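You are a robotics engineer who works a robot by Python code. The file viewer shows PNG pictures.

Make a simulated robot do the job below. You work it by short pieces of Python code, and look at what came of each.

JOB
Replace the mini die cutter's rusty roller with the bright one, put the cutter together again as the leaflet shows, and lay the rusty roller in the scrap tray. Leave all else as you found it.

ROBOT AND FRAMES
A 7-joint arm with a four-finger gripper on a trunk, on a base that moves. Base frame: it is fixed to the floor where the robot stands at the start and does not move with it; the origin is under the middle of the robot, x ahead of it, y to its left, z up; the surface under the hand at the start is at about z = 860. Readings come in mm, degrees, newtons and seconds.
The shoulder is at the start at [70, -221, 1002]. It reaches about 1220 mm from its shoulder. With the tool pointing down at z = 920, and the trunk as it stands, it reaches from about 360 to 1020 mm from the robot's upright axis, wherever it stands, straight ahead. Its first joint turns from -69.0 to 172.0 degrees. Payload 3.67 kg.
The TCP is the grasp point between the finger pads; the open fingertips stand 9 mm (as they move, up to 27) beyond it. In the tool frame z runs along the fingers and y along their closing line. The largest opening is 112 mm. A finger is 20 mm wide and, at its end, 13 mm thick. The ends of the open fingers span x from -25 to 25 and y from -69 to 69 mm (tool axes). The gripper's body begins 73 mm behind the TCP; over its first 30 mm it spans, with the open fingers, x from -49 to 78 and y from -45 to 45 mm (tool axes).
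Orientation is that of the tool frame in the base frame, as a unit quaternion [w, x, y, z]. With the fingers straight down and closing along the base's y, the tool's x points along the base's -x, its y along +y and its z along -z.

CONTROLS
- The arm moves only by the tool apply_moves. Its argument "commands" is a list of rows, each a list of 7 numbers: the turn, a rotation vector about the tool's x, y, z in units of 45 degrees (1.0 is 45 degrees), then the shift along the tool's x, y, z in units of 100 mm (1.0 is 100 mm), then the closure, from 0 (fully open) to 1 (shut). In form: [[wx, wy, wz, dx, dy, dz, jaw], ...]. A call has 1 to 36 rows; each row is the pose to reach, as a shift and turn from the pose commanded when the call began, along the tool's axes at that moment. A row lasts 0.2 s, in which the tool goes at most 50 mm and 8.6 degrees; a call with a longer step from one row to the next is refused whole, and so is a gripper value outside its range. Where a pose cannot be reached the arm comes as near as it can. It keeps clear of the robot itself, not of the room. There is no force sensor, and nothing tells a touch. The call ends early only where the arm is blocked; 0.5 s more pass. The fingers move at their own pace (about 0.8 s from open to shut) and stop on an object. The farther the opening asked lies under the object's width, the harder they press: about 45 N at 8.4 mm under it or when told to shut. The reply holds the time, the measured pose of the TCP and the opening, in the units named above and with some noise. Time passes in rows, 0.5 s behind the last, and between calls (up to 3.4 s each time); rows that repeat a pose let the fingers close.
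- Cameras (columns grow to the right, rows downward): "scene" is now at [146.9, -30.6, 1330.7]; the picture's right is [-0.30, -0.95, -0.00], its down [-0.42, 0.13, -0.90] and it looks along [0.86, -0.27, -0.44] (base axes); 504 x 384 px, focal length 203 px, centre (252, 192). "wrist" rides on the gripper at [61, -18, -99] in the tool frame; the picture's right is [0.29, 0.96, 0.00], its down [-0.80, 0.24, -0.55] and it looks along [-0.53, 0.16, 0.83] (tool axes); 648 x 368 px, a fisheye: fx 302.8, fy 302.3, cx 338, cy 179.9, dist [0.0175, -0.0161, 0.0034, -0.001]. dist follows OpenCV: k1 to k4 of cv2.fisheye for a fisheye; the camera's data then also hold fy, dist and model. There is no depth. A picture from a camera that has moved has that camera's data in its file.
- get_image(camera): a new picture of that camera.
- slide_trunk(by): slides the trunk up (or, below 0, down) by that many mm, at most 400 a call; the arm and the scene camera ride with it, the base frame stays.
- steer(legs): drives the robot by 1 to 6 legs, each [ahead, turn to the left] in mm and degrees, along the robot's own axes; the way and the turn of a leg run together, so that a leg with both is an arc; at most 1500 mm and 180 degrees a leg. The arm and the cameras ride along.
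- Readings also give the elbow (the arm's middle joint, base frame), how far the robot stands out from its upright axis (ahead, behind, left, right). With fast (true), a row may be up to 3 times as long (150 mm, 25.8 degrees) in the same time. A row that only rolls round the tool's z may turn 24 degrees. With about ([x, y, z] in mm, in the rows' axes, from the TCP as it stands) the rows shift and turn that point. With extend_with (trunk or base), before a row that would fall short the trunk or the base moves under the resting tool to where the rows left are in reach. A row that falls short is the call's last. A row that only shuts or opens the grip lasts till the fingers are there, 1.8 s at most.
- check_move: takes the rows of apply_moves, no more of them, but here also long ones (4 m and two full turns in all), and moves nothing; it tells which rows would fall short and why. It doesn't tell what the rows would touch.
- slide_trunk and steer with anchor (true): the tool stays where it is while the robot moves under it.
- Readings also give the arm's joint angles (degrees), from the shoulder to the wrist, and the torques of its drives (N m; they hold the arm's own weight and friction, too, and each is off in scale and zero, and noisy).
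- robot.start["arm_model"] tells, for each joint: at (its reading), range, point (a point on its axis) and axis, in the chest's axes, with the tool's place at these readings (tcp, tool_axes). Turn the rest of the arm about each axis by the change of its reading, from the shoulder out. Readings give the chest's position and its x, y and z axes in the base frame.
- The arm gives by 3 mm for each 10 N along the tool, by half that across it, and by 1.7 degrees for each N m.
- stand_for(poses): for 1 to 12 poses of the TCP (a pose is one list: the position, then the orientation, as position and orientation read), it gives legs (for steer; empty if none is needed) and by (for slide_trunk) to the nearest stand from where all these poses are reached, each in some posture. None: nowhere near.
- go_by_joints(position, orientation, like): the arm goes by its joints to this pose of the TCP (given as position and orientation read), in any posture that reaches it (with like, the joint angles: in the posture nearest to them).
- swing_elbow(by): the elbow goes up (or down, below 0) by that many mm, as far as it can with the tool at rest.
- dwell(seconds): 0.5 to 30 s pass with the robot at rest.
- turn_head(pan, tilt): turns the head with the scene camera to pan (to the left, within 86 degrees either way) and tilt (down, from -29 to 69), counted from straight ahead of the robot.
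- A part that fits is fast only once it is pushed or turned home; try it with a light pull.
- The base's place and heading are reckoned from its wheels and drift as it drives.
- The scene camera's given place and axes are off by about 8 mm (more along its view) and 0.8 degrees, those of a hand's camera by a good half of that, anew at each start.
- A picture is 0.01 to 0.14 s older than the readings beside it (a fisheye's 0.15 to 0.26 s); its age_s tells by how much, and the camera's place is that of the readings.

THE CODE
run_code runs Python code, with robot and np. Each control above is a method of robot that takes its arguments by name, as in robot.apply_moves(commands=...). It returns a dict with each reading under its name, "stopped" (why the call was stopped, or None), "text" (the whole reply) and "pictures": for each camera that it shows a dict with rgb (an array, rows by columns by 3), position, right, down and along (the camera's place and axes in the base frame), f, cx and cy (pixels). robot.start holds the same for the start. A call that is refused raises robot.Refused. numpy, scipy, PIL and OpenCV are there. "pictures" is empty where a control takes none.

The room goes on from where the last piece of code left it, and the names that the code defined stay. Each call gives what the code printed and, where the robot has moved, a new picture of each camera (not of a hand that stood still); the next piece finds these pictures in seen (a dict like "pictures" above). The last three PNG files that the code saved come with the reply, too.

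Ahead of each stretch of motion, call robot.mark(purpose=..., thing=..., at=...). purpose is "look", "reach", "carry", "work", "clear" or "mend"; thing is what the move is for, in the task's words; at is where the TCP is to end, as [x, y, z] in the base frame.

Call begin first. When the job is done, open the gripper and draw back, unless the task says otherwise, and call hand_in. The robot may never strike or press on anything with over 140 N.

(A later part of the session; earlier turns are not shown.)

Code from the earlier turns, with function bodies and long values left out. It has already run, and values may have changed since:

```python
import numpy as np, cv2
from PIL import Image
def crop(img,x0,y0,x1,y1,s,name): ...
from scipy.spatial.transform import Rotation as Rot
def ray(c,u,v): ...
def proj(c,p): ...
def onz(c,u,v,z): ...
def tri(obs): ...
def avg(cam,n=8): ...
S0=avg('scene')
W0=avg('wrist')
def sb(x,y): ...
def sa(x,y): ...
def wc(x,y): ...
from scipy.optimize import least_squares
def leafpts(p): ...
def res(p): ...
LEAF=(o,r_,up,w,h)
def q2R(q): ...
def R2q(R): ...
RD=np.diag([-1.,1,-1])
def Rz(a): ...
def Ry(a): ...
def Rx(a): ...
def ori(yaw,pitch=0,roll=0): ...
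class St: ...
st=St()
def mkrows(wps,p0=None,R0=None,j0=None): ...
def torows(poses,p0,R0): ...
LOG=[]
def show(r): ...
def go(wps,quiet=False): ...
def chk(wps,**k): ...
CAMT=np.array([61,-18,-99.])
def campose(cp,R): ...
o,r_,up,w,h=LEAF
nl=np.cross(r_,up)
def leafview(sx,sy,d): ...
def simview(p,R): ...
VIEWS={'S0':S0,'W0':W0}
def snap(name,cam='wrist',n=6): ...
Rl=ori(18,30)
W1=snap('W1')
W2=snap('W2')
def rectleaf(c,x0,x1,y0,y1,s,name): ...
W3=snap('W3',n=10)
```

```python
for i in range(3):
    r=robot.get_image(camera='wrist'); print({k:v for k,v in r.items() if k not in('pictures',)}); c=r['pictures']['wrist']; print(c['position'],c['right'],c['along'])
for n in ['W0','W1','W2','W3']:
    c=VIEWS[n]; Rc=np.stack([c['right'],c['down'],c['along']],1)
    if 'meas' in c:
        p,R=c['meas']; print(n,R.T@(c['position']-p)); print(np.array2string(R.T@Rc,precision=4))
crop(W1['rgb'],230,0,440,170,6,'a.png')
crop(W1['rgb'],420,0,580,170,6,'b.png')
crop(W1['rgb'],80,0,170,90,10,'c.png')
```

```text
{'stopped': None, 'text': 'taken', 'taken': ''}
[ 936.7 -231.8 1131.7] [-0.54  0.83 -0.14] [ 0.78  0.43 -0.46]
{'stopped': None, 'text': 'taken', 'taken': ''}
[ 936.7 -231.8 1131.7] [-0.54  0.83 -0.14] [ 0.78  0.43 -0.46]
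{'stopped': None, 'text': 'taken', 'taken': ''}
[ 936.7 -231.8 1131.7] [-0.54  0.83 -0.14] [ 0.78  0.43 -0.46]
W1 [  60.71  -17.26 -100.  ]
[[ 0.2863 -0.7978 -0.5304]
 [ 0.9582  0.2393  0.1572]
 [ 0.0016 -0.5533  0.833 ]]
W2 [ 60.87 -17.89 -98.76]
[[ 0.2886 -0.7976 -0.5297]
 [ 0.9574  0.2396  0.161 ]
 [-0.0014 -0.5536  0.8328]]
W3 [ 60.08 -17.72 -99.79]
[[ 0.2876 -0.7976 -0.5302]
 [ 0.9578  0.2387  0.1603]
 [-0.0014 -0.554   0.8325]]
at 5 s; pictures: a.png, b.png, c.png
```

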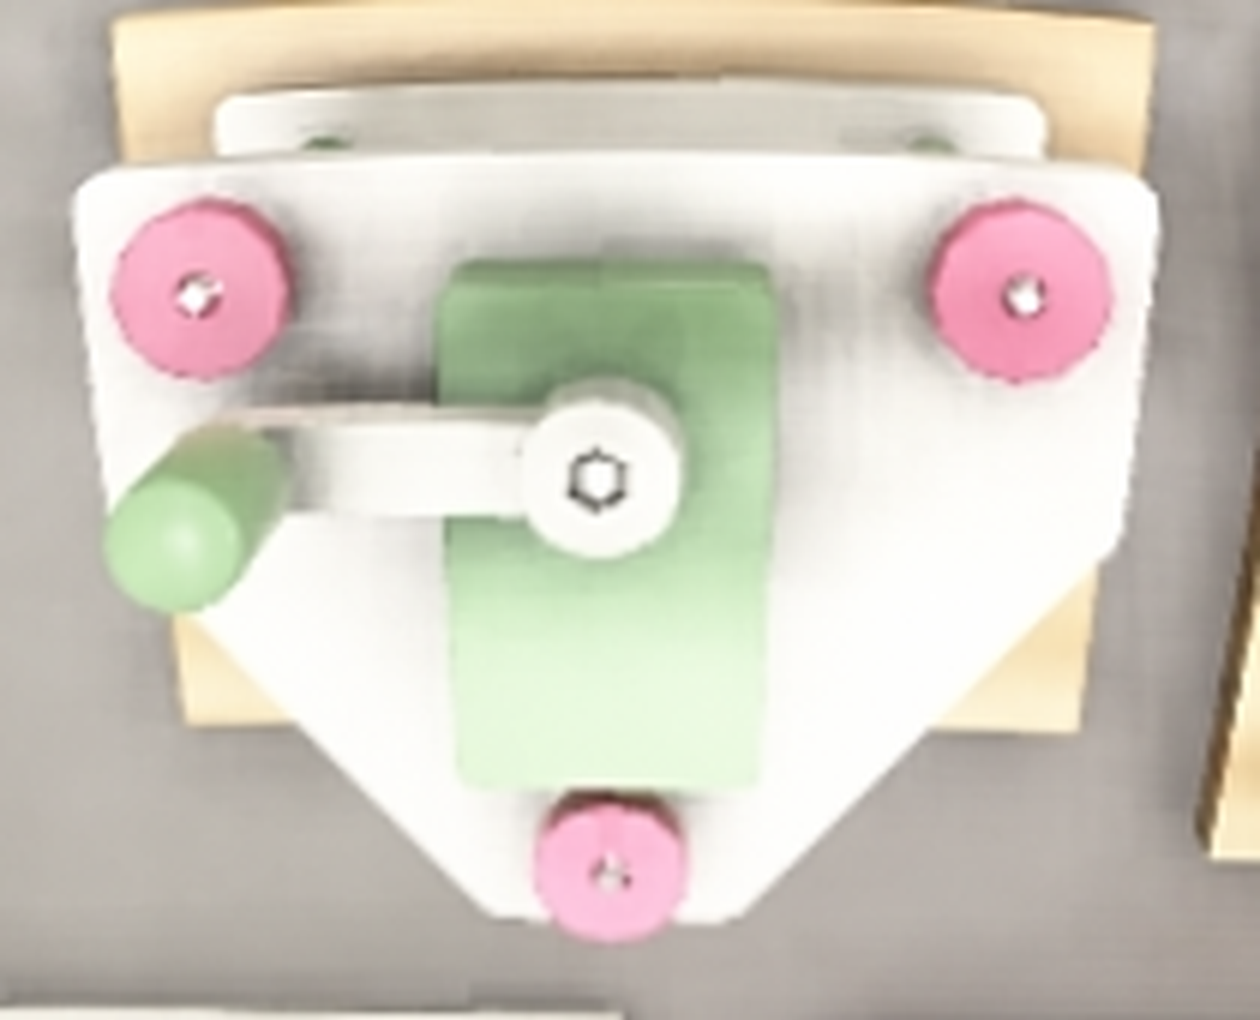

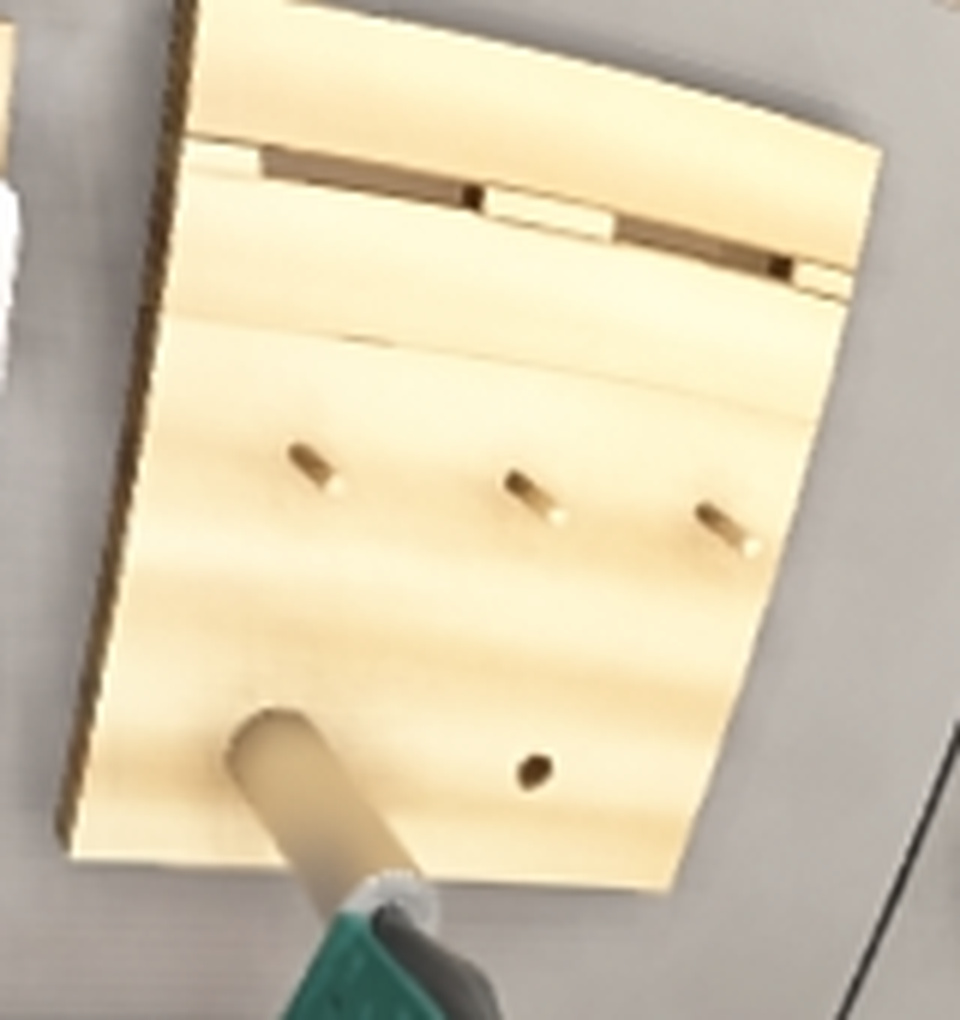

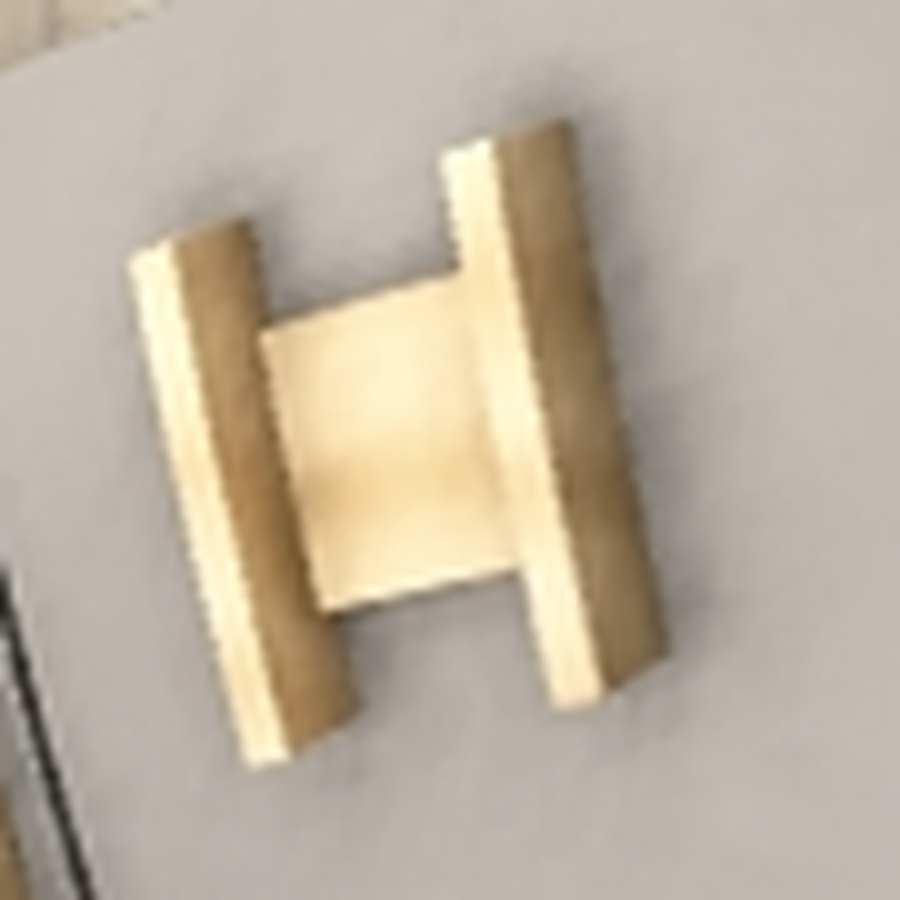

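```python
def Rcam(c):
    M=np.stack([c['right'],c['down'],c['along']],1); U,_,Vt=np.linalg.svd(M); return U@Vt
W0['meas']=(np.array(robot.start['position']),q2R(robot.start['orientation']))
for n in ['W0','W1','W2','W3']:
    c=VIEWS[n]; print(n,c['Rt'].T@(c['position']-c['tcp']),np.degrees(Rot.from_matrix(c['Rt'].T@Rcam(c)).as_rotvec()), np.degrees(Rot.from_matrix(c['meas'][1].T@Rcam(c)).as_rotvec()))
def px(x0,y0,s): return lambda x,y:(x0+(x+0.5)/s-0.5,y0+(y+0.5)/s-0.5)
a1=px(230,0,6); c0=px(170,20,4); b1=px(420,0,6)
print('nutL',tri([(W1,*a1(1025,296)),(W0,*c0(682,402))]))
print('nutB',tri([(W1,*a1(610,872)),(W0,*c0(480,833))]))
print('hub',tri([(W1,*a1(597,480)),(W0,*c0(373,605))]))
print('FL',tri([(W1,*a1(1157,22)),(W0,*c0(830,97))]))
print('BL',tri([(W1,*a1(1079,732)),(W0,*c0(866,620))]))
print('corner',tri([(W1,*a1(1119,545)),(W0,*c0(809,552))]))
crop(W0['rgb'],400,20,560,200,6,'a.png')
crop(W0['rgb'],50,85,115,170,10,'b.png')
```

```text
W0 [  60.05  -18.6  -100.3 ] [-28.82 -21.55  70.98] [-28.91 -21.62  70.85]
W1 [ 60.72 -18.06 -98.67] [-28.77 -21.41  70.86] [-28.77 -21.54  71.1 ]
W2 [ 59.13 -18.6  -98.89] [-28.95 -21.09  70.91] [-28.92 -21.38  71.02]
W3 [  60.85  -17.21 -100.79] [-29.01 -21.22  70.93] [-28.92 -21.41  71.07]
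nutL (array([662.76,  51.39, 985.48]), [array([ 0., -0.]), array([-0., -0.])])
nutB (array([786.44,  36.2 , 989.11]), [array([-0.2, -0.3]), array([0.3, 0.3])])
hub (array([ 712.28,    1.87, 1010.08]), [array([-0.2, -0.4]), array([0.3, 0.3])])
FL (array([609.06,  81.62, 847.52]), [array([-0.1, -0.3]), array([0.2, 0.3])])
BL (array([770.14, 151.85, 861.78]), [array([-0.2, -0.3]), array([0.3, 0.3])])
corner (array([696.  ,  92.41, 969.97]), [array([-0.1, -0.2]), array([0.2, 0.2])])
at 5 s; pictures: a.png, b.png
```

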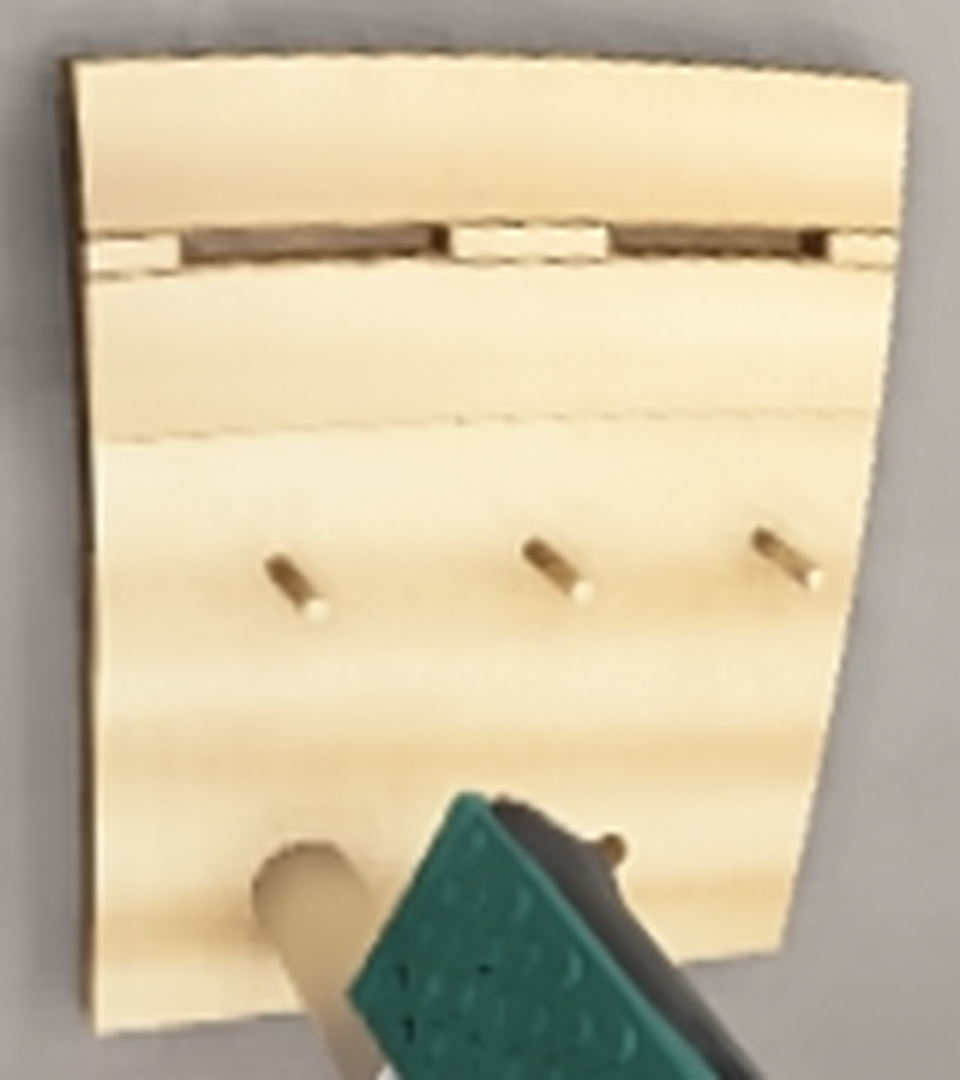

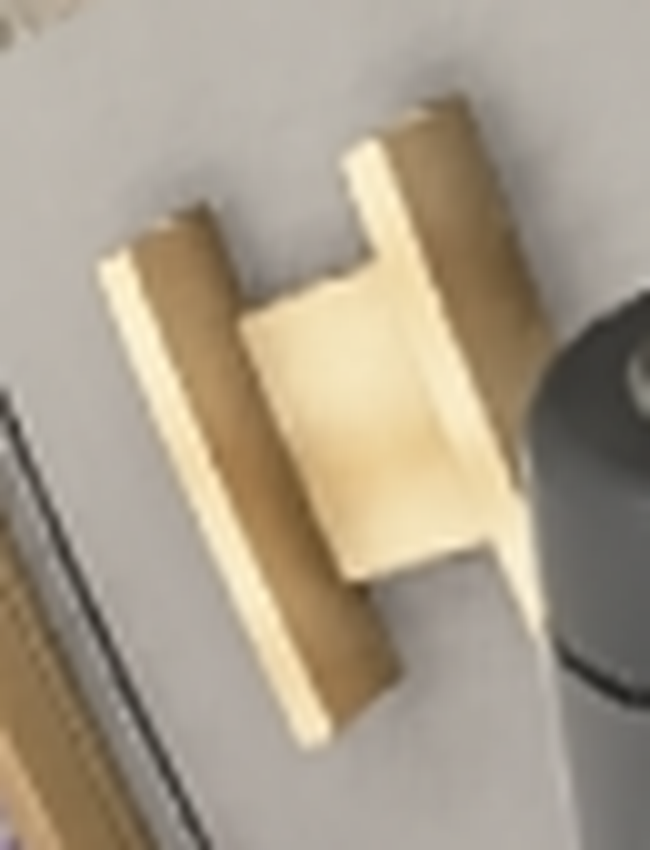

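```python
W3b=snap('W3b',n=10)
print(W3['age_s'],W3b['age_s'],W1['age_s'],W3['position'],W3b['position'])
def shift(a,b,box):
    x0,y0,x1,y1=box
    A=cv2.cvtColor(a[y0:y1,x0:x1],cv2.COLOR_RGB2GRAY).astype(np.float32);B=cv2.cvtColor(b[y0:y1,x0:x1],cv2.COLOR_RGB2GRAY).astype(np.float32)
    return cv2.phaseCorrelate(A,B,cv2.createHanningWindow(A.shape[::-1],cv2.CV_32F))
print(shift(W3['rgb'],W3b['rgb'],(240,40,420,270)))
print(shift(st.last['pictures']['wrist']['rgb'],W3b['rgb'],(240,40,420,270)), st.last['pictures']['wrist']['position'],st.last['pictures']['wrist']['age_s'])
print(shift(robot.start['pictures']['wrist']['rgb'],W0['rgb'],(240,40,420,270)))
print(st.last['text'])
```

```text
0.222 0.222 0.238 [ 936.7 -231.8 1131.7] [ 936.7 -231.8 1131.7]
((0.001331949952202649, 0.0066511080498941055), 0.9990180123293841)
Traceback (most recent call last):
  File "code10", line 9, in <module>
    print(shift(st.last['pictures']['wrist']['rgb'],W3b['rgb'],(240,40,420,270)), st.last['pictures']['wrist']['position'],st.last['pictures']['wrist']['age_s'])
                ~~~~~~~~~~~~~~~~~~~^^^^^^^^^
KeyError: 'wrist'
at 5 s; pictures: none, as the robot has not moved
```

```python
r=robot.dwell(seconds=0.5); st.last=r; show(r)
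W3c=snap('W3c',n=10)
print(W3c['age_s'],W3c['position'],W3['position'],np.degrees(Rot.from_matrix(Rcam(W3).T@Rcam(W3c)).as_rotvec()))
print(shift(W3['rgb'],W3c['rgb'],(240,40,420,270)))
print(r['text'])
```

```text
t 5.1 pos [1028.3 -183.6 1073.9] err [-1.13 -0.03 -0.94] rot err [-0.09  0.06  0.09] open 112.1 stopped None
   q [134.4, 12.6, 23.5, 62.3, -23.2, -48.1, -4.9] tau [53.64, -1.07, 5.25, -19.04, -0.04, 1.7, 0.58] chest z 1002.6
0.233 [ 937.4 -231.7 1130.4] [ 936.7 -231.8 1131.7] [ 0.07 -0.12 -0.02]
((-2.01514151147596, -2.693514975727581), 0.9682606621141787)
clock: 5.1
position: [1028.3, -183.6, 1073.9]
orientation: [0.255, -0.152, 0.954, 0.04]
opening: 112.1
joint angles: [134.4, 12.6, 23.5, 62.3, -23.2, -48.1, -4.9]
joint torques: [53.64, -1.07, 5.25, -19.04, -0.04, 1.7, 0.58]
elbow: [455.3, -322.4, 1335.9]
trunk travel left (down, up): [-450.0, 390.0]
robot x, y, heading: [6.1, 3.9, 0.3]
stands out: [1075.0, 280.0, 300.0, 406.0]
chest position: [0.4, -0.5, 1002.6]
chest axes: [[1.0, -0.0001, -0.0003], [0.0001, 1.0, 0.0004], [0.0003, -0.0004, 1.0]]
head pan, tilt: [-17.5, 25.8]
at 5 s; pictures: scene, wrist
```

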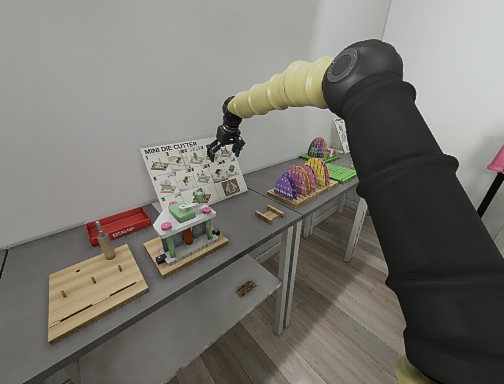

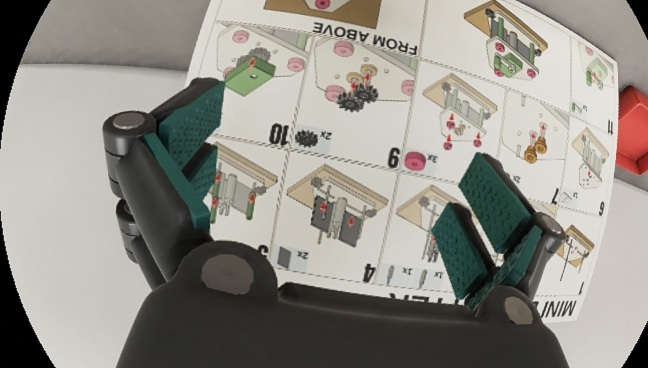

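```python
from PIL import ImageDraw
YAW=24.0; O=np.array([700.,3.,0.])
def uv2w(u,v,z,yaw=None,o=None):
    yaw=YAW if yaw is None else yaw; o=O if o is None else o
    a=np.radians(yaw); u,v,z=np.broadcast_arrays(np.asarray(u,float),np.asarray(v,float),np.asarray(z,float))
    return np.stack([o[0]+u*np.cos(a)-v*np.sin(a),o[1]+u*np.sin(a)+v*np.cos(a),z],-1)
def w2uv(p):
    a=np.radians(YAW); p=np.asarray(p,float); d=p-O
    return np.stack([d[...,0]*np.cos(a)+d[...,1]*np.sin(a),-d[...,0]*np.sin(a)+d[...,1]*np.cos(a),p[...,2]],-1)
def ortho(c,z,u0,u1,v0,v1,s,name=None,grid=50,marks=None):
    V,U=np.meshgrid(v1-(np.arange(int((v1-v0)*s))+.5)/s,u1-(np.arange(int((u1-u0)*s))+.5)/s)
    uv=proj(c,uv2w(U,V,z)).astype(np.float32)
    im=cv2.remap(c['rgb'],uv[...,0],uv[...,1],cv2.INTER_CUBIC)
    if name:
        I=Image.fromarray(im); D=ImageDraw.Draw(I)
        if grid:
            for u in np.arange(np.ceil(u0/grid)*grid,u1,grid):
                D.text((2,(u1-u)*s-5),str(int(u)),fill=(0,0,255))
                for v in np.arange(np.ceil(v0/grid)*grid,v1,grid):
                    x,y=(v1-v)*s,(u1-u)*s; D.line([x-3,y,x+3,y],fill=(0,0,255));D.line([x,y-3,x,y+3],fill=(0,0,255))
            for v in np.arange(np.ceil(v0/grid)*grid,v1,grid): D.text(((v1-v)*s-8,2),str(int(v)),fill=(0,0,255))
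        for m in marks or []:
            x,y,rr=(v1-m[1])*s,(u1-m[0])*s,m[2]*s; D.ellipse([x-rr,y-rr,x+rr,y+rr],outline=(255,0,0))
        I.save(name)
    return im
ortho(S0,860,-200,400,-500,500,1.4,'a.png')
ortho(W0,860,-200,400,-500,500,1.4,'b.png');
```

```text
at 5 s; pictures: a.png, b.png
```

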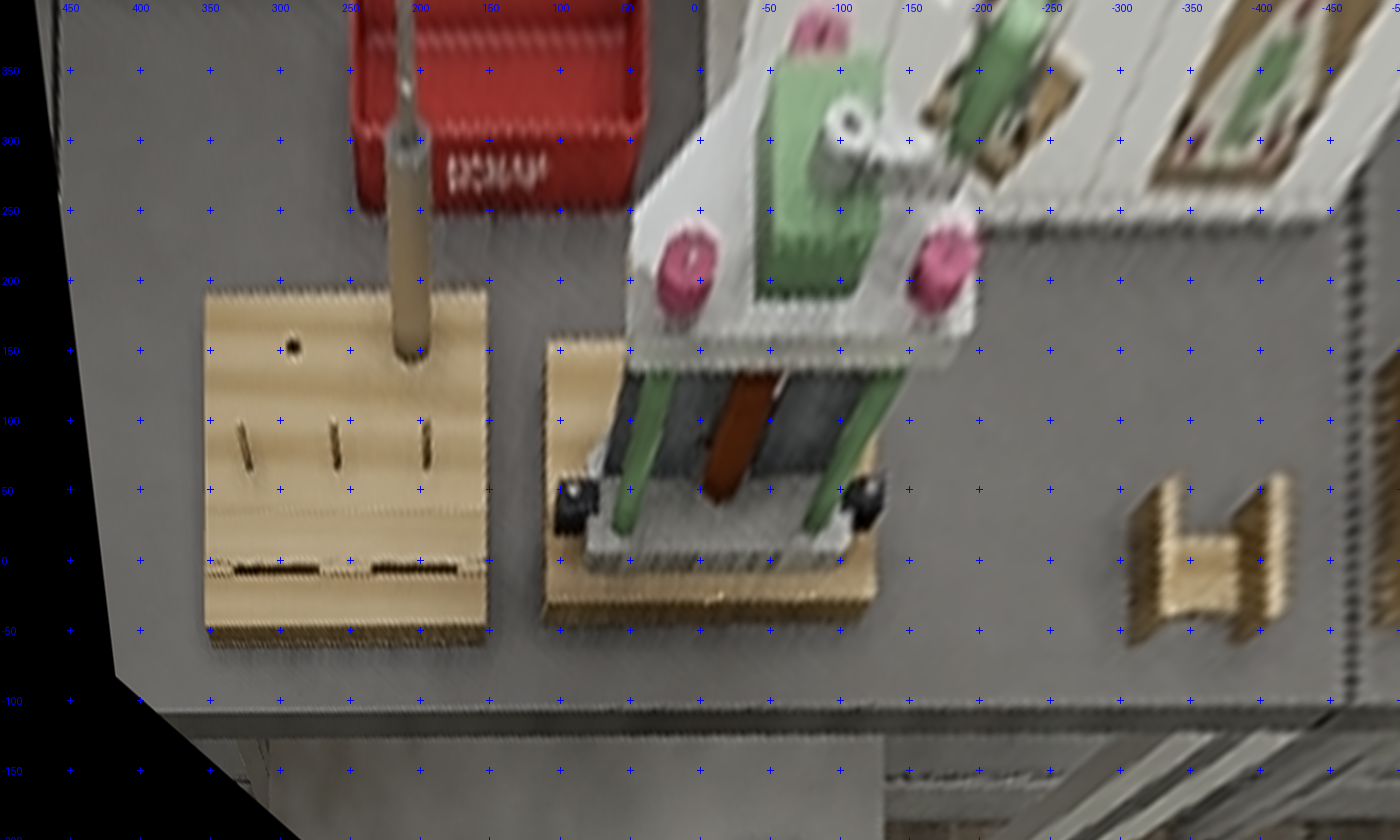

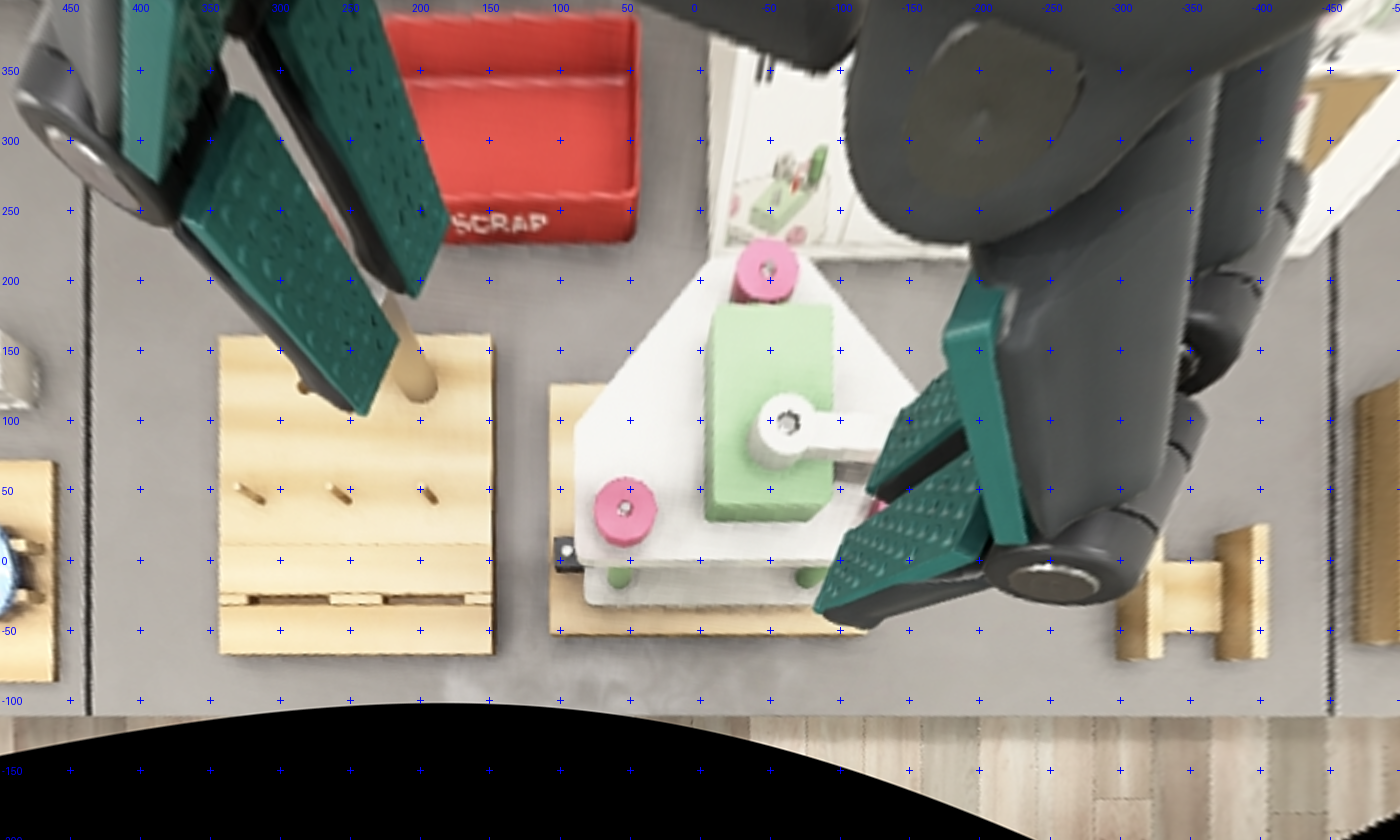

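```python
def ease(poses,p0,R0):
    # split the last row in two so that the arm comes in gently
    if not poses: return poses
    pa,Ra=(poses[-2][0],poses[-2][1]) if len(poses)>1 else (p0,R0)
    pb,Rb,jb=poses[-1]; rv=Rot.from_matrix(Ra.T@Rb).as_rotvec()
    if np.linalg.norm(pb-pa)>12 or np.degrees(np.linalg.norm(rv))>3:
        poses=poses[:-1]+[(pa+(pb-pa)*.72,Ra@Rot.from_rotvec(rv*.72).as_matrix(),jb),poses[-1]]
    return poses
def go(wps,quiet=False,soft=True):
    poses=mkrows(wps)
    if soft: poses=ease(poses,st.p,st.R)
    while poses:
        ch=poses[:36]; poses=poses[36:]
        r=robot.apply_moves(commands=torows(ch,st.p,st.R))
        st.p,st.R,st.j=ch[-1]; st.last=r; LOG.append((st.p.copy(),st.R.copy(),st.j,{k:v for k,v in r.items() if k!='pictures'}))
        if r['stopped'] or 'short' in r['text']:
            print('!!!',r['text']); raise RuntimeError('stopped')
    if not quiet: show(r)
    return r
def still(name,scene=True):
    st.last=robot.dwell(seconds=0.5); c=snap(name); c['open']=st.last['opening']; c['tau']=np.array(st.last['joint torques']); c['q']=np.array(st.last['joint angles'])
    if scene: snap(name+'s','scene')
    return c
def J(w): return 1-w/112.1
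pA=uv2w(5,-120,1160); pB=uv2w(-8,0,1125)
robot.mark(purpose='reach',thing='crank',at=list(uv2w(-8,5,1050)))
go([dict(p=uv2w(110,-225,1150),R=ori(62,14),a=8.4),dict(p=pA,R=ori(114),a=8.4)])
A1=still('A1')
go([dict(p=pB,j=J(70),jnow=True)])
A2=still('A2')
crop(A1['rgb'],0,0,648,368,2,'a.png');crop(A2['rgb'],0,0,648,368,2,'b.png')
```

```text
t 8.4 pos [ 754.1 -105.2 1159.5] err [ 0.72 -0.61 -0.5 ] rot err [ 0.03 -0.16 -0.33] open 112.1 stopped None
   q [147.4, 20.7, 43.5, 84.6, -36.4, -83.5, -76.0] tau [40.14, -0.88, 9.18, -17.07, -0.02, 0.78, 0.55] chest z 1002.8
t 10.2 pos [ 693.1   -0.7 1124.7] err [ 0.41 -0.45 -0.3 ] rot err [-0.06 -0.1   0.24] open 69.9 stopped None
   q [148.5, 15.7, 47.3, 92.5, -33.8, -77.2, -66.7] tau [38.0, 5.38, 8.63, -17.48, -0.02, 0.77, 0.49] chest z 1002.4
at 11 s; pictures: scene, wrist, a.png, b.png
```

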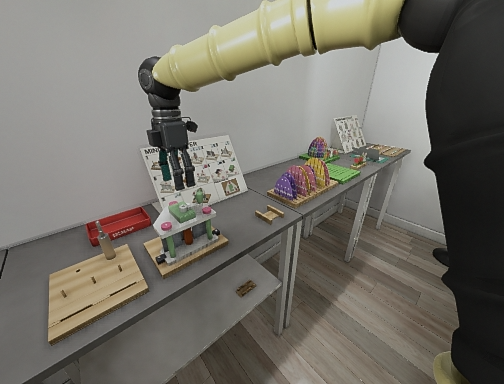

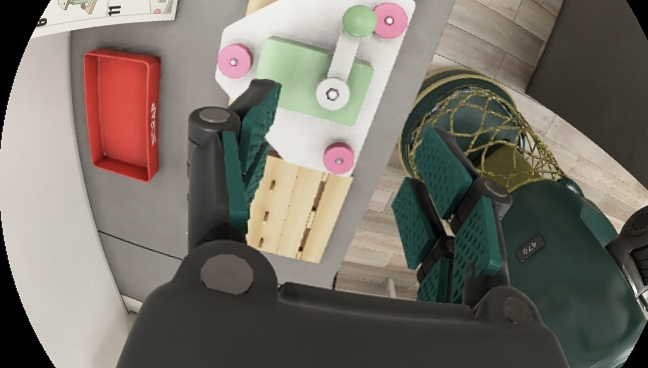

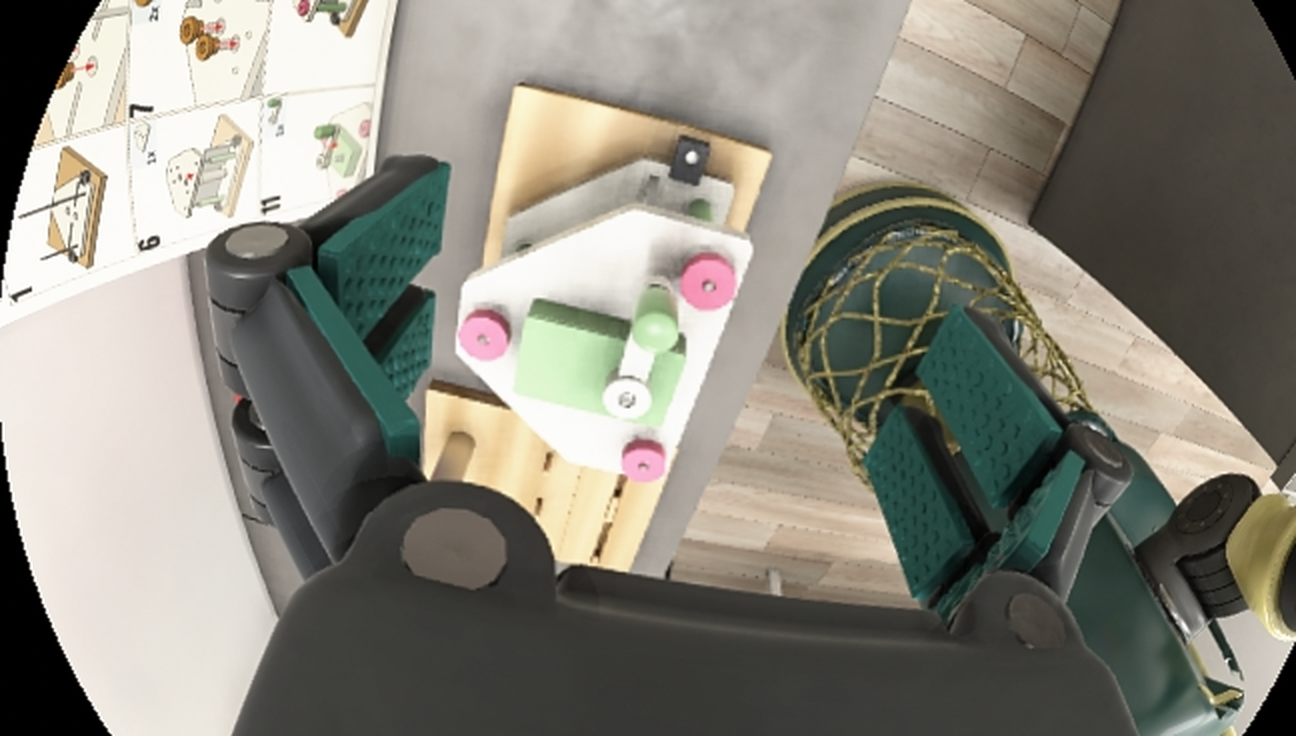

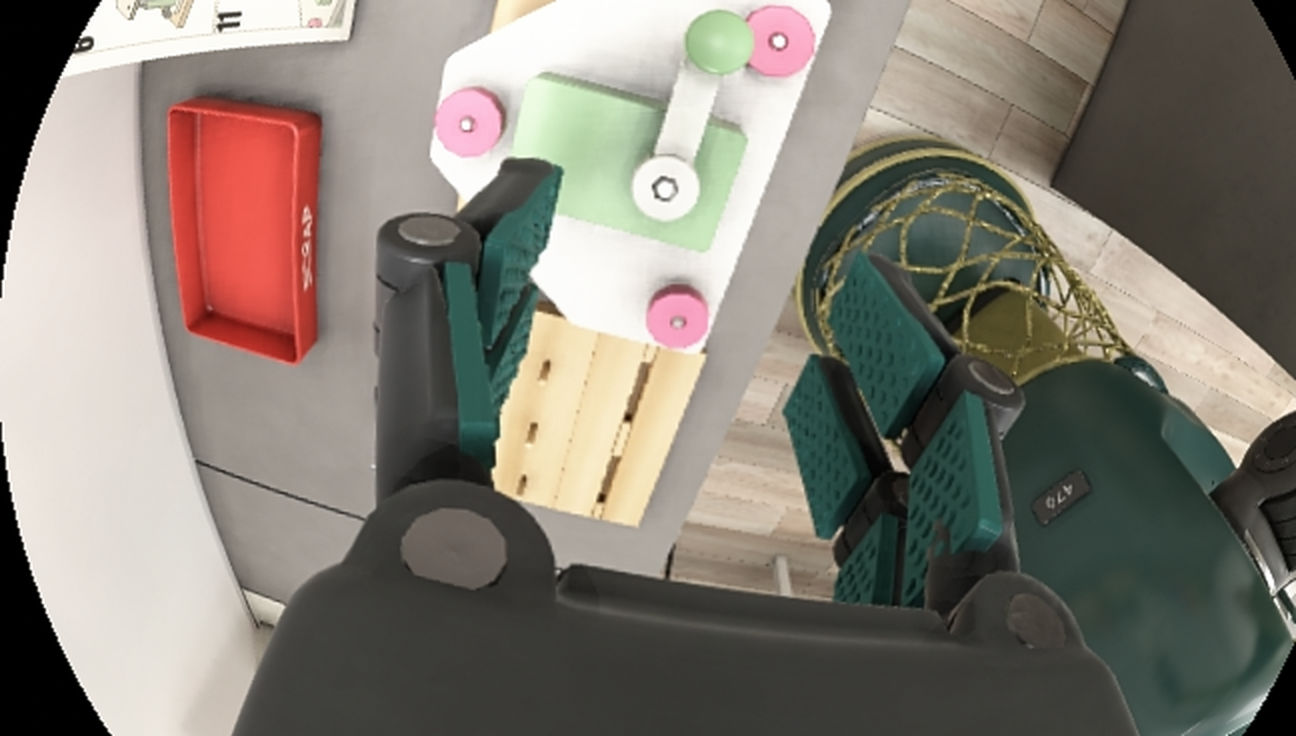

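```python
def gcrop(img,x0,y0,x1,y1,s,name=None,pts=None,tick=10,gamma=1.0,lines=None):
    sub=img[y0:y1,x0:x1]
    if gamma!=1: sub=(255*(sub/255.)**gamma).astype(np.uint8)
    I=Image.fromarray(sub).resize((int((x1-x0)*s),int((y1-y0)*s)),Image.BICUBIC); D=ImageDraw.Draw(I)
    f=lambda x,y:((x-x0+.5)*s-.5,(y-y0+.5)*s-.5)
    for l in lines or []:
        col=(0,0,255)
        if isinstance(l,tuple): l,col=l
        D.line([f(*q) for q in l],fill=col,width=1)
    for q in (pts if pts is not None else []):
        x,y=f(q[0],q[1]); D.line([x-5,y,x+5,y],fill=(255,0,0));D.line([x,y-5,x,y+5],fill=(255,0,0))
    if name: I.save(name)
    return I
gcrop(A1['rgb'],200,30,400,250,6,'a.png')
gcrop(A2['rgb'],205,0,425,270,5,'b.png')
gcrop(A2s:=VIEWS['A2s']['rgb'],135,100,235,240,8,'c.png');
```

```text
at 11 s; pictures: a.png, b.png, c.png
```

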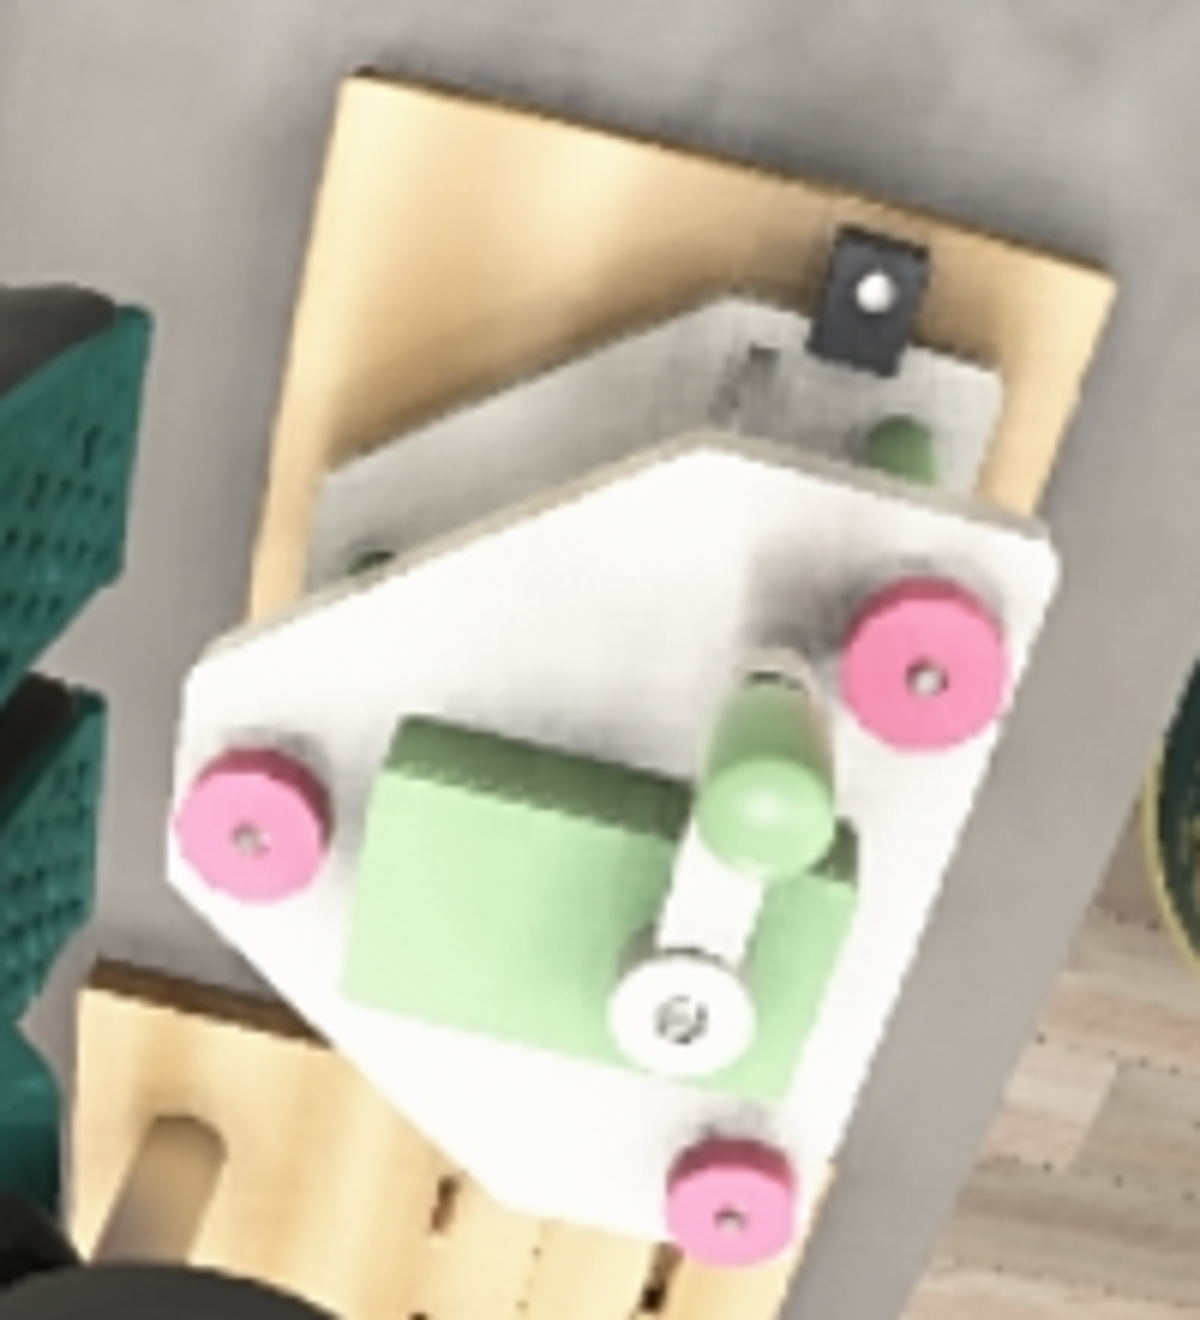

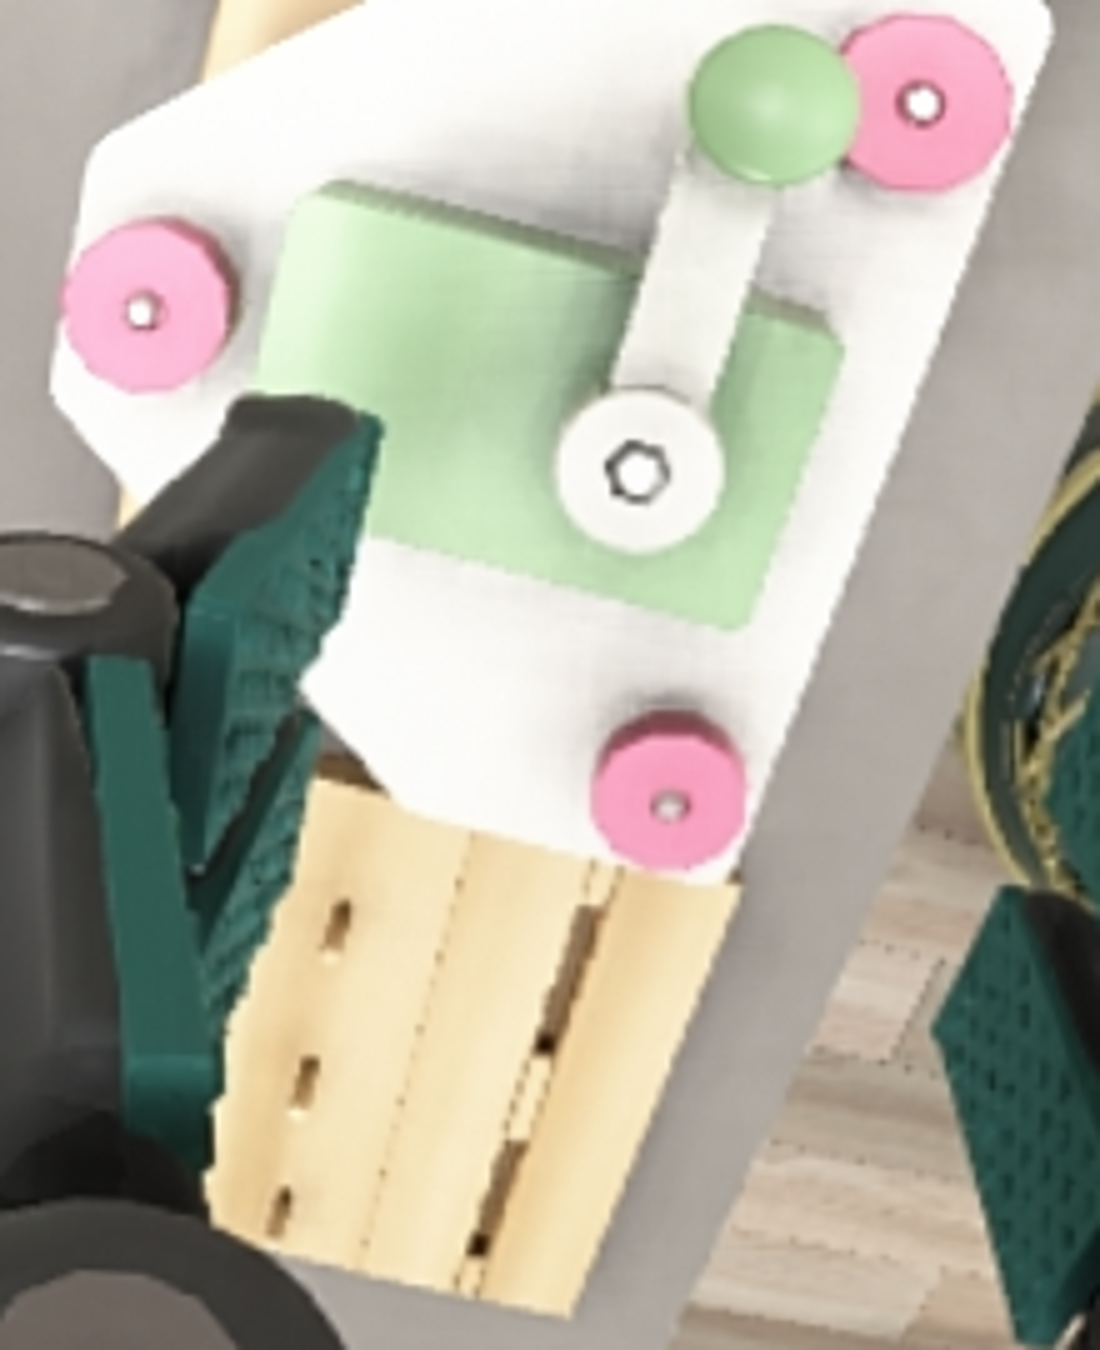

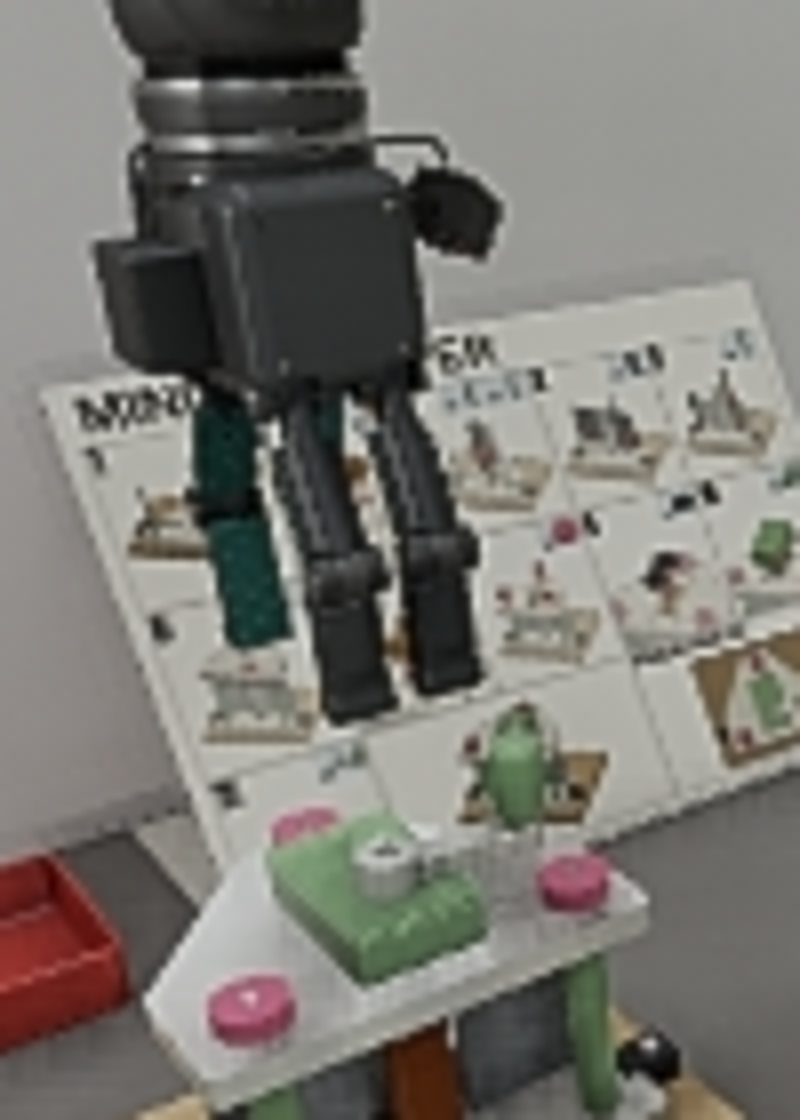

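```python
OBS=[]
def add(view,f,**k):
    for n,(x,y) in k.items(): OBS.append((view,n,np.array(f(x,y))))
add('W0',px(170,20,4),kL=(682,402),kB=(480,833),hub=(373,605),bFL=(830,97),bBL=(866,620),lL=(806,295))
add('W0',px(400,20,6),pFR=(75,64),pFL=(909,83),pBR=(97,1035),pBL=(780,947),p1=(316,608),p2=(582,591),p3=(816,578))
add('A1',px(200,30,6),kR=(927,680),kB=(248,838),kL=(731,1217),hub=(682,1020),bBR=(342,78),bFR=(1118,287),lR=(876,290),pBR=(80,988),p1=(441,1232))
add('A2',px(205,0,5),kR=(920,103),kB=(143,312),kL=(670,806),hub=(637,472),pFL=(572,1318),pFR=(741,884),p1=(332,955),p2=(298,1108))
add('S0',px(135,180,10),kL=(315,443),kB=(385,228),hub=(482,264),kR=(716,288),bFL=(275,955),bBL=(83,637),bFR=(937,600),lL=(245,773))
add('S0',px(60,195,10),pBR=(668,489))
add('S0',px(30,120,4),pFL=(75,886),pFR=(474,672),pBL=(79,619))
W1o=px(230,0,6)
add('W1',W1o,kL=(1025,296),kR=(198,296),kB=(610,872),hub=(597,480),bFL=(1157,22),bFR=(112,20),bBL=(1079,732),bBR=(186,725))
add('W1',px(420,0,6),pFL=(882,152),pBL=(669,889),pBR=(72,858),p1=(337,485),p2=(558,516),p3=(751,546))
def corr(c,m,d=None):
    Rc=Rcam(c); p=c['position']+Rc@m[:3]; R=Rc@Rot.from_rotvec(np.radians(m[3:])).as_matrix()
    if d is not None: p=p+d[:3]; R=Rot.from_rotvec(np.radians(d[3:])).as_matrix()@R
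    o=dict(c); o['position']=p; o['right'],o['down'],o['along']=R.T; return o
SAMEZ=[['kL','kR','kB'],['bFL','bFR','bBL','bBR'],['pFL','pFR','pBL','pBR'],['p1','p2','p3'],['lL','lR']]
STALE={'W1','W2','W3'}
def BA(verbose=True,sp=0.25,sr=0.04):
    global MW,MS,PTS,DV,COV
    vs=sorted({o[0] for o in OBS}); ns=[n for n in sorted({o[1] for o in OBS}) if sum(o[1]==n for o in OBS)>=2]
    ob=[o for o in OBS if o[1] in ns]
    P0=np.array([tri([(VIEWS[v],*q) for v,m,q in ob if m==n])[0] for n in ns])
    def unpack(x): return x[:6],x[6:12],x[12:12+6*len(vs)].reshape(-1,6),x[12+6*len(vs):].reshape(-1,3)
    idx={v:[i for i,o in enumerate(ob) if o[0]==v] for v in vs}
    pi=np.array([ns.index(o[1]) for o in ob]); Q=np.array([o[2] for o in ob])
    def f(x,raw=False):
        mw,ms,dv,Pp=unpack(x); E=np.zeros((len(ob),2)); R=[]
        for i,v in enumerate(vs):
            fish=VIEWS[v].get('model')=='fisheye'
            c=corr(VIEWS[v],mw if fish else ms,dv[i]); E[idx[v]]=proj(c,Pp[pi[idx[v]]])-Q[idx[v]]
            k=30 if v in STALE else 1
            R+=list(dv[i,:3]/(sp*k))+list(dv[i,3:]/(sr*k))
        if raw: return E
        R+=list(mw/[3,3,3,.4,.4,.4])+list(ms/[5,5,8,.6,.6,.6])
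        for g in SAMEZ:
            z=[Pp[ns.index(n),2] for n in g if n in ns]
            if len(z)>1: R+=list((np.array(z)-np.mean(z))/0.2)
        return np.r_[E.ravel()/0.3,R]
    s=least_squares(f,np.r_[np.zeros(12+6*len(vs)),P0.ravel()],loss='soft_l1',f_scale=2)
    MW,MS,dv,Pp=unpack(s.x); PTS=dict(zip(ns,Pp)); DV=dict(zip(vs,dv)); COV=np.linalg.inv(s.jac.T@s.jac); sd=np.sqrt(np.diag(COV))
    E=f(s.x,True)
    if verbose:
        print('MW',MW,'sd',sd[:6]);print('MS',MS,'sd',sd[6:12]); print('rms',np.sqrt((E**2).mean()))
        for v in vs: print(v,DV[v])
        for i,n in enumerate(ns): print(n,PTS[n],'uv',w2uv(PTS[n]),'sd',sd[12+6*len(vs)+3*i:][:3])
        for o,e in zip(ob,E):
            if np.abs(e).max()>0.7: print('  big',o[0],o[1],e)
BA()
```

```text
MW [-1.25 -2.73 -5.64  0.11  0.1   0.43] sd [0.56 2.07 3.06 0.1  0.11 0.17]
MS [ 4.15  4.83 11.74 -0.69  0.18  0.17] sd [2.52 3.71 3.76 0.23 0.23 0.18]
rms 0.21053125706232684
A1 [-0.03  0.07  0.13  0.02  0.02  0.01]
A2 [ 0.05 -0.06  0.04 -0.01 -0.01 -0.01]
S0 [ 0.   -0.01 -0.01  0.    0.   -0.  ]
W0 [-0.02  0.   -0.16  0.    0.01  0.  ]
W1 [-2.21  1.77 -1.5   0.08  0.26 -0.47]
bBL [757.88 145.49 875.92] uv [110.83 106.63 875.92] sd [0.75 0.8  4.12]
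bBR [846.8  -53.87 875.97] uv [ 110.98 -111.66  875.97] sd [0.9  0.74 4.12]
bFL [600.82  76.2  875.89] uv [-60.83 107.21 875.89] sd [0.68 0.6  4.12]
bFR [ 689.39 -122.92  875.97] uv [ -60.91 -110.72  875.97] sd [0.68 0.82 4.12]
hub [ 700.2    -0.04 1021.61] uv [  -1.06   -2.86 1021.61] sd [0.31 0.32 3.75]
kB [772.81  32.58 999.46] uv [ 78.55  -2.59 999.46] sd [0.5  0.38 3.79]
kL [653.    47.68 999.42] uv [-24.76  59.94 999.42] sd [0.36 0.35 3.79]
kR [702.86 -65.56 999.56] uv [-25.27 -63.79 999.56] sd [0.44 0.54 3.79]
lL [653.29  84.7  893.86] uv [ -9.44  93.63 893.86] sd [0.73 0.62 4.35]
p1 [653.43 188.32 894.53] uv [ 32.84 188.24 894.53] sd [0.68 1.09 4.24]
p2 [629.78 243.67 894.49] uv [ 33.74 248.43 894.49] sd [0.88 1.44 4.24]
p3 [605.15 299.14 894.51] uv [ 33.8  309.11 894.51] sd [1.11 1.83 4.24]
pBL [697.81 370.45 873.37] uv [147.45 336.57 873.37] sd [1.28 2.05 4.25]
pBR [774.75 198.2  873.34] uv [147.68 147.92 873.34] sd [0.86 1.07 4.24]
pFL [496.53 282.06 873.43] uv [-72.37 337.7  873.43] sd [1.44 1.72 4.24]
pFR [572.93 108.44 873.24] uv [-73.2  148.01 873.24] sd [0.82 0.75 4.25]
at 11 s; pictures: none, as the robot has not moved
```

```python
# nominal mount from the data
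Ts=[];Rs=[]
for n in ['W0','A1','A2']:
    c=VIEWS[n]; Ts.append(c['Rt'].T@(c['position']-c['tcp'])); Rs.append(c['Rt'].T@Rcam(c)); print(n,Ts[-1],c['meas'][1].T@(c['position']-c['meas'][0]))
for n in ['W1','W2','W3','W3c']:
    c=VIEWS[n]; print(n,c['meas'][1].T@(c['position']-c['meas'][0]))
al=['W0','A1','A2','W1','W2','W3','W3c']
TN=np.mean([VIEWS[n]['meas'][1].T@(VIEWS[n]['position']-VIEWS[n]['meas'][0]) for n in al],0)
RN=Rot.from_matrix([VIEWS[n]['meas'][1].T@Rcam(VIEWS[n]) for n in al]).mean().as_matrix()
print(TN,np.array2string(RN,precision=4))
def toolcam(m=None):
    c=dict(W0); c['position']=TN.copy(); c['right'],c['down'],c['along']=RN.T
    return corr(c,MW if m is None else m)
tc=toolcam()
pp=[proj(tc,[x,y,9]) for x in (25,5,-5,-25) for y in (-56,56)]
gcrop(A1['rgb'],150,65,250,215,8,'a.png',pts=pp,gamma=.6)
gcrop(A1['rgb'],420,140,540,310,8,'b.png',pts=pp,gamma=.6);
```

```text
W0 [  60.05  -18.6  -100.3 ] [  60.16  -18.52 -100.38]
A1 [ 60.06 -18.82 -98.7 ] [ 58.95 -18.51 -99.75]
A2 [ 60.37 -19.43 -98.3 ] [ 59.41 -19.1  -98.53]
W1 [  60.71  -17.26 -100.  ]
W2 [ 60.87 -17.89 -98.76]
W3 [ 60.08 -17.72 -99.79]
W3c [ 59.67 -17.57 -99.5 ]
[ 59.98 -18.08 -99.53] [[ 0.2884 -0.7973 -0.5302]
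 [ 0.9575  0.2402  0.1597]
 [-0.     -0.5537  0.8327]]
at 11 s; pictures: a.png, b.png
```

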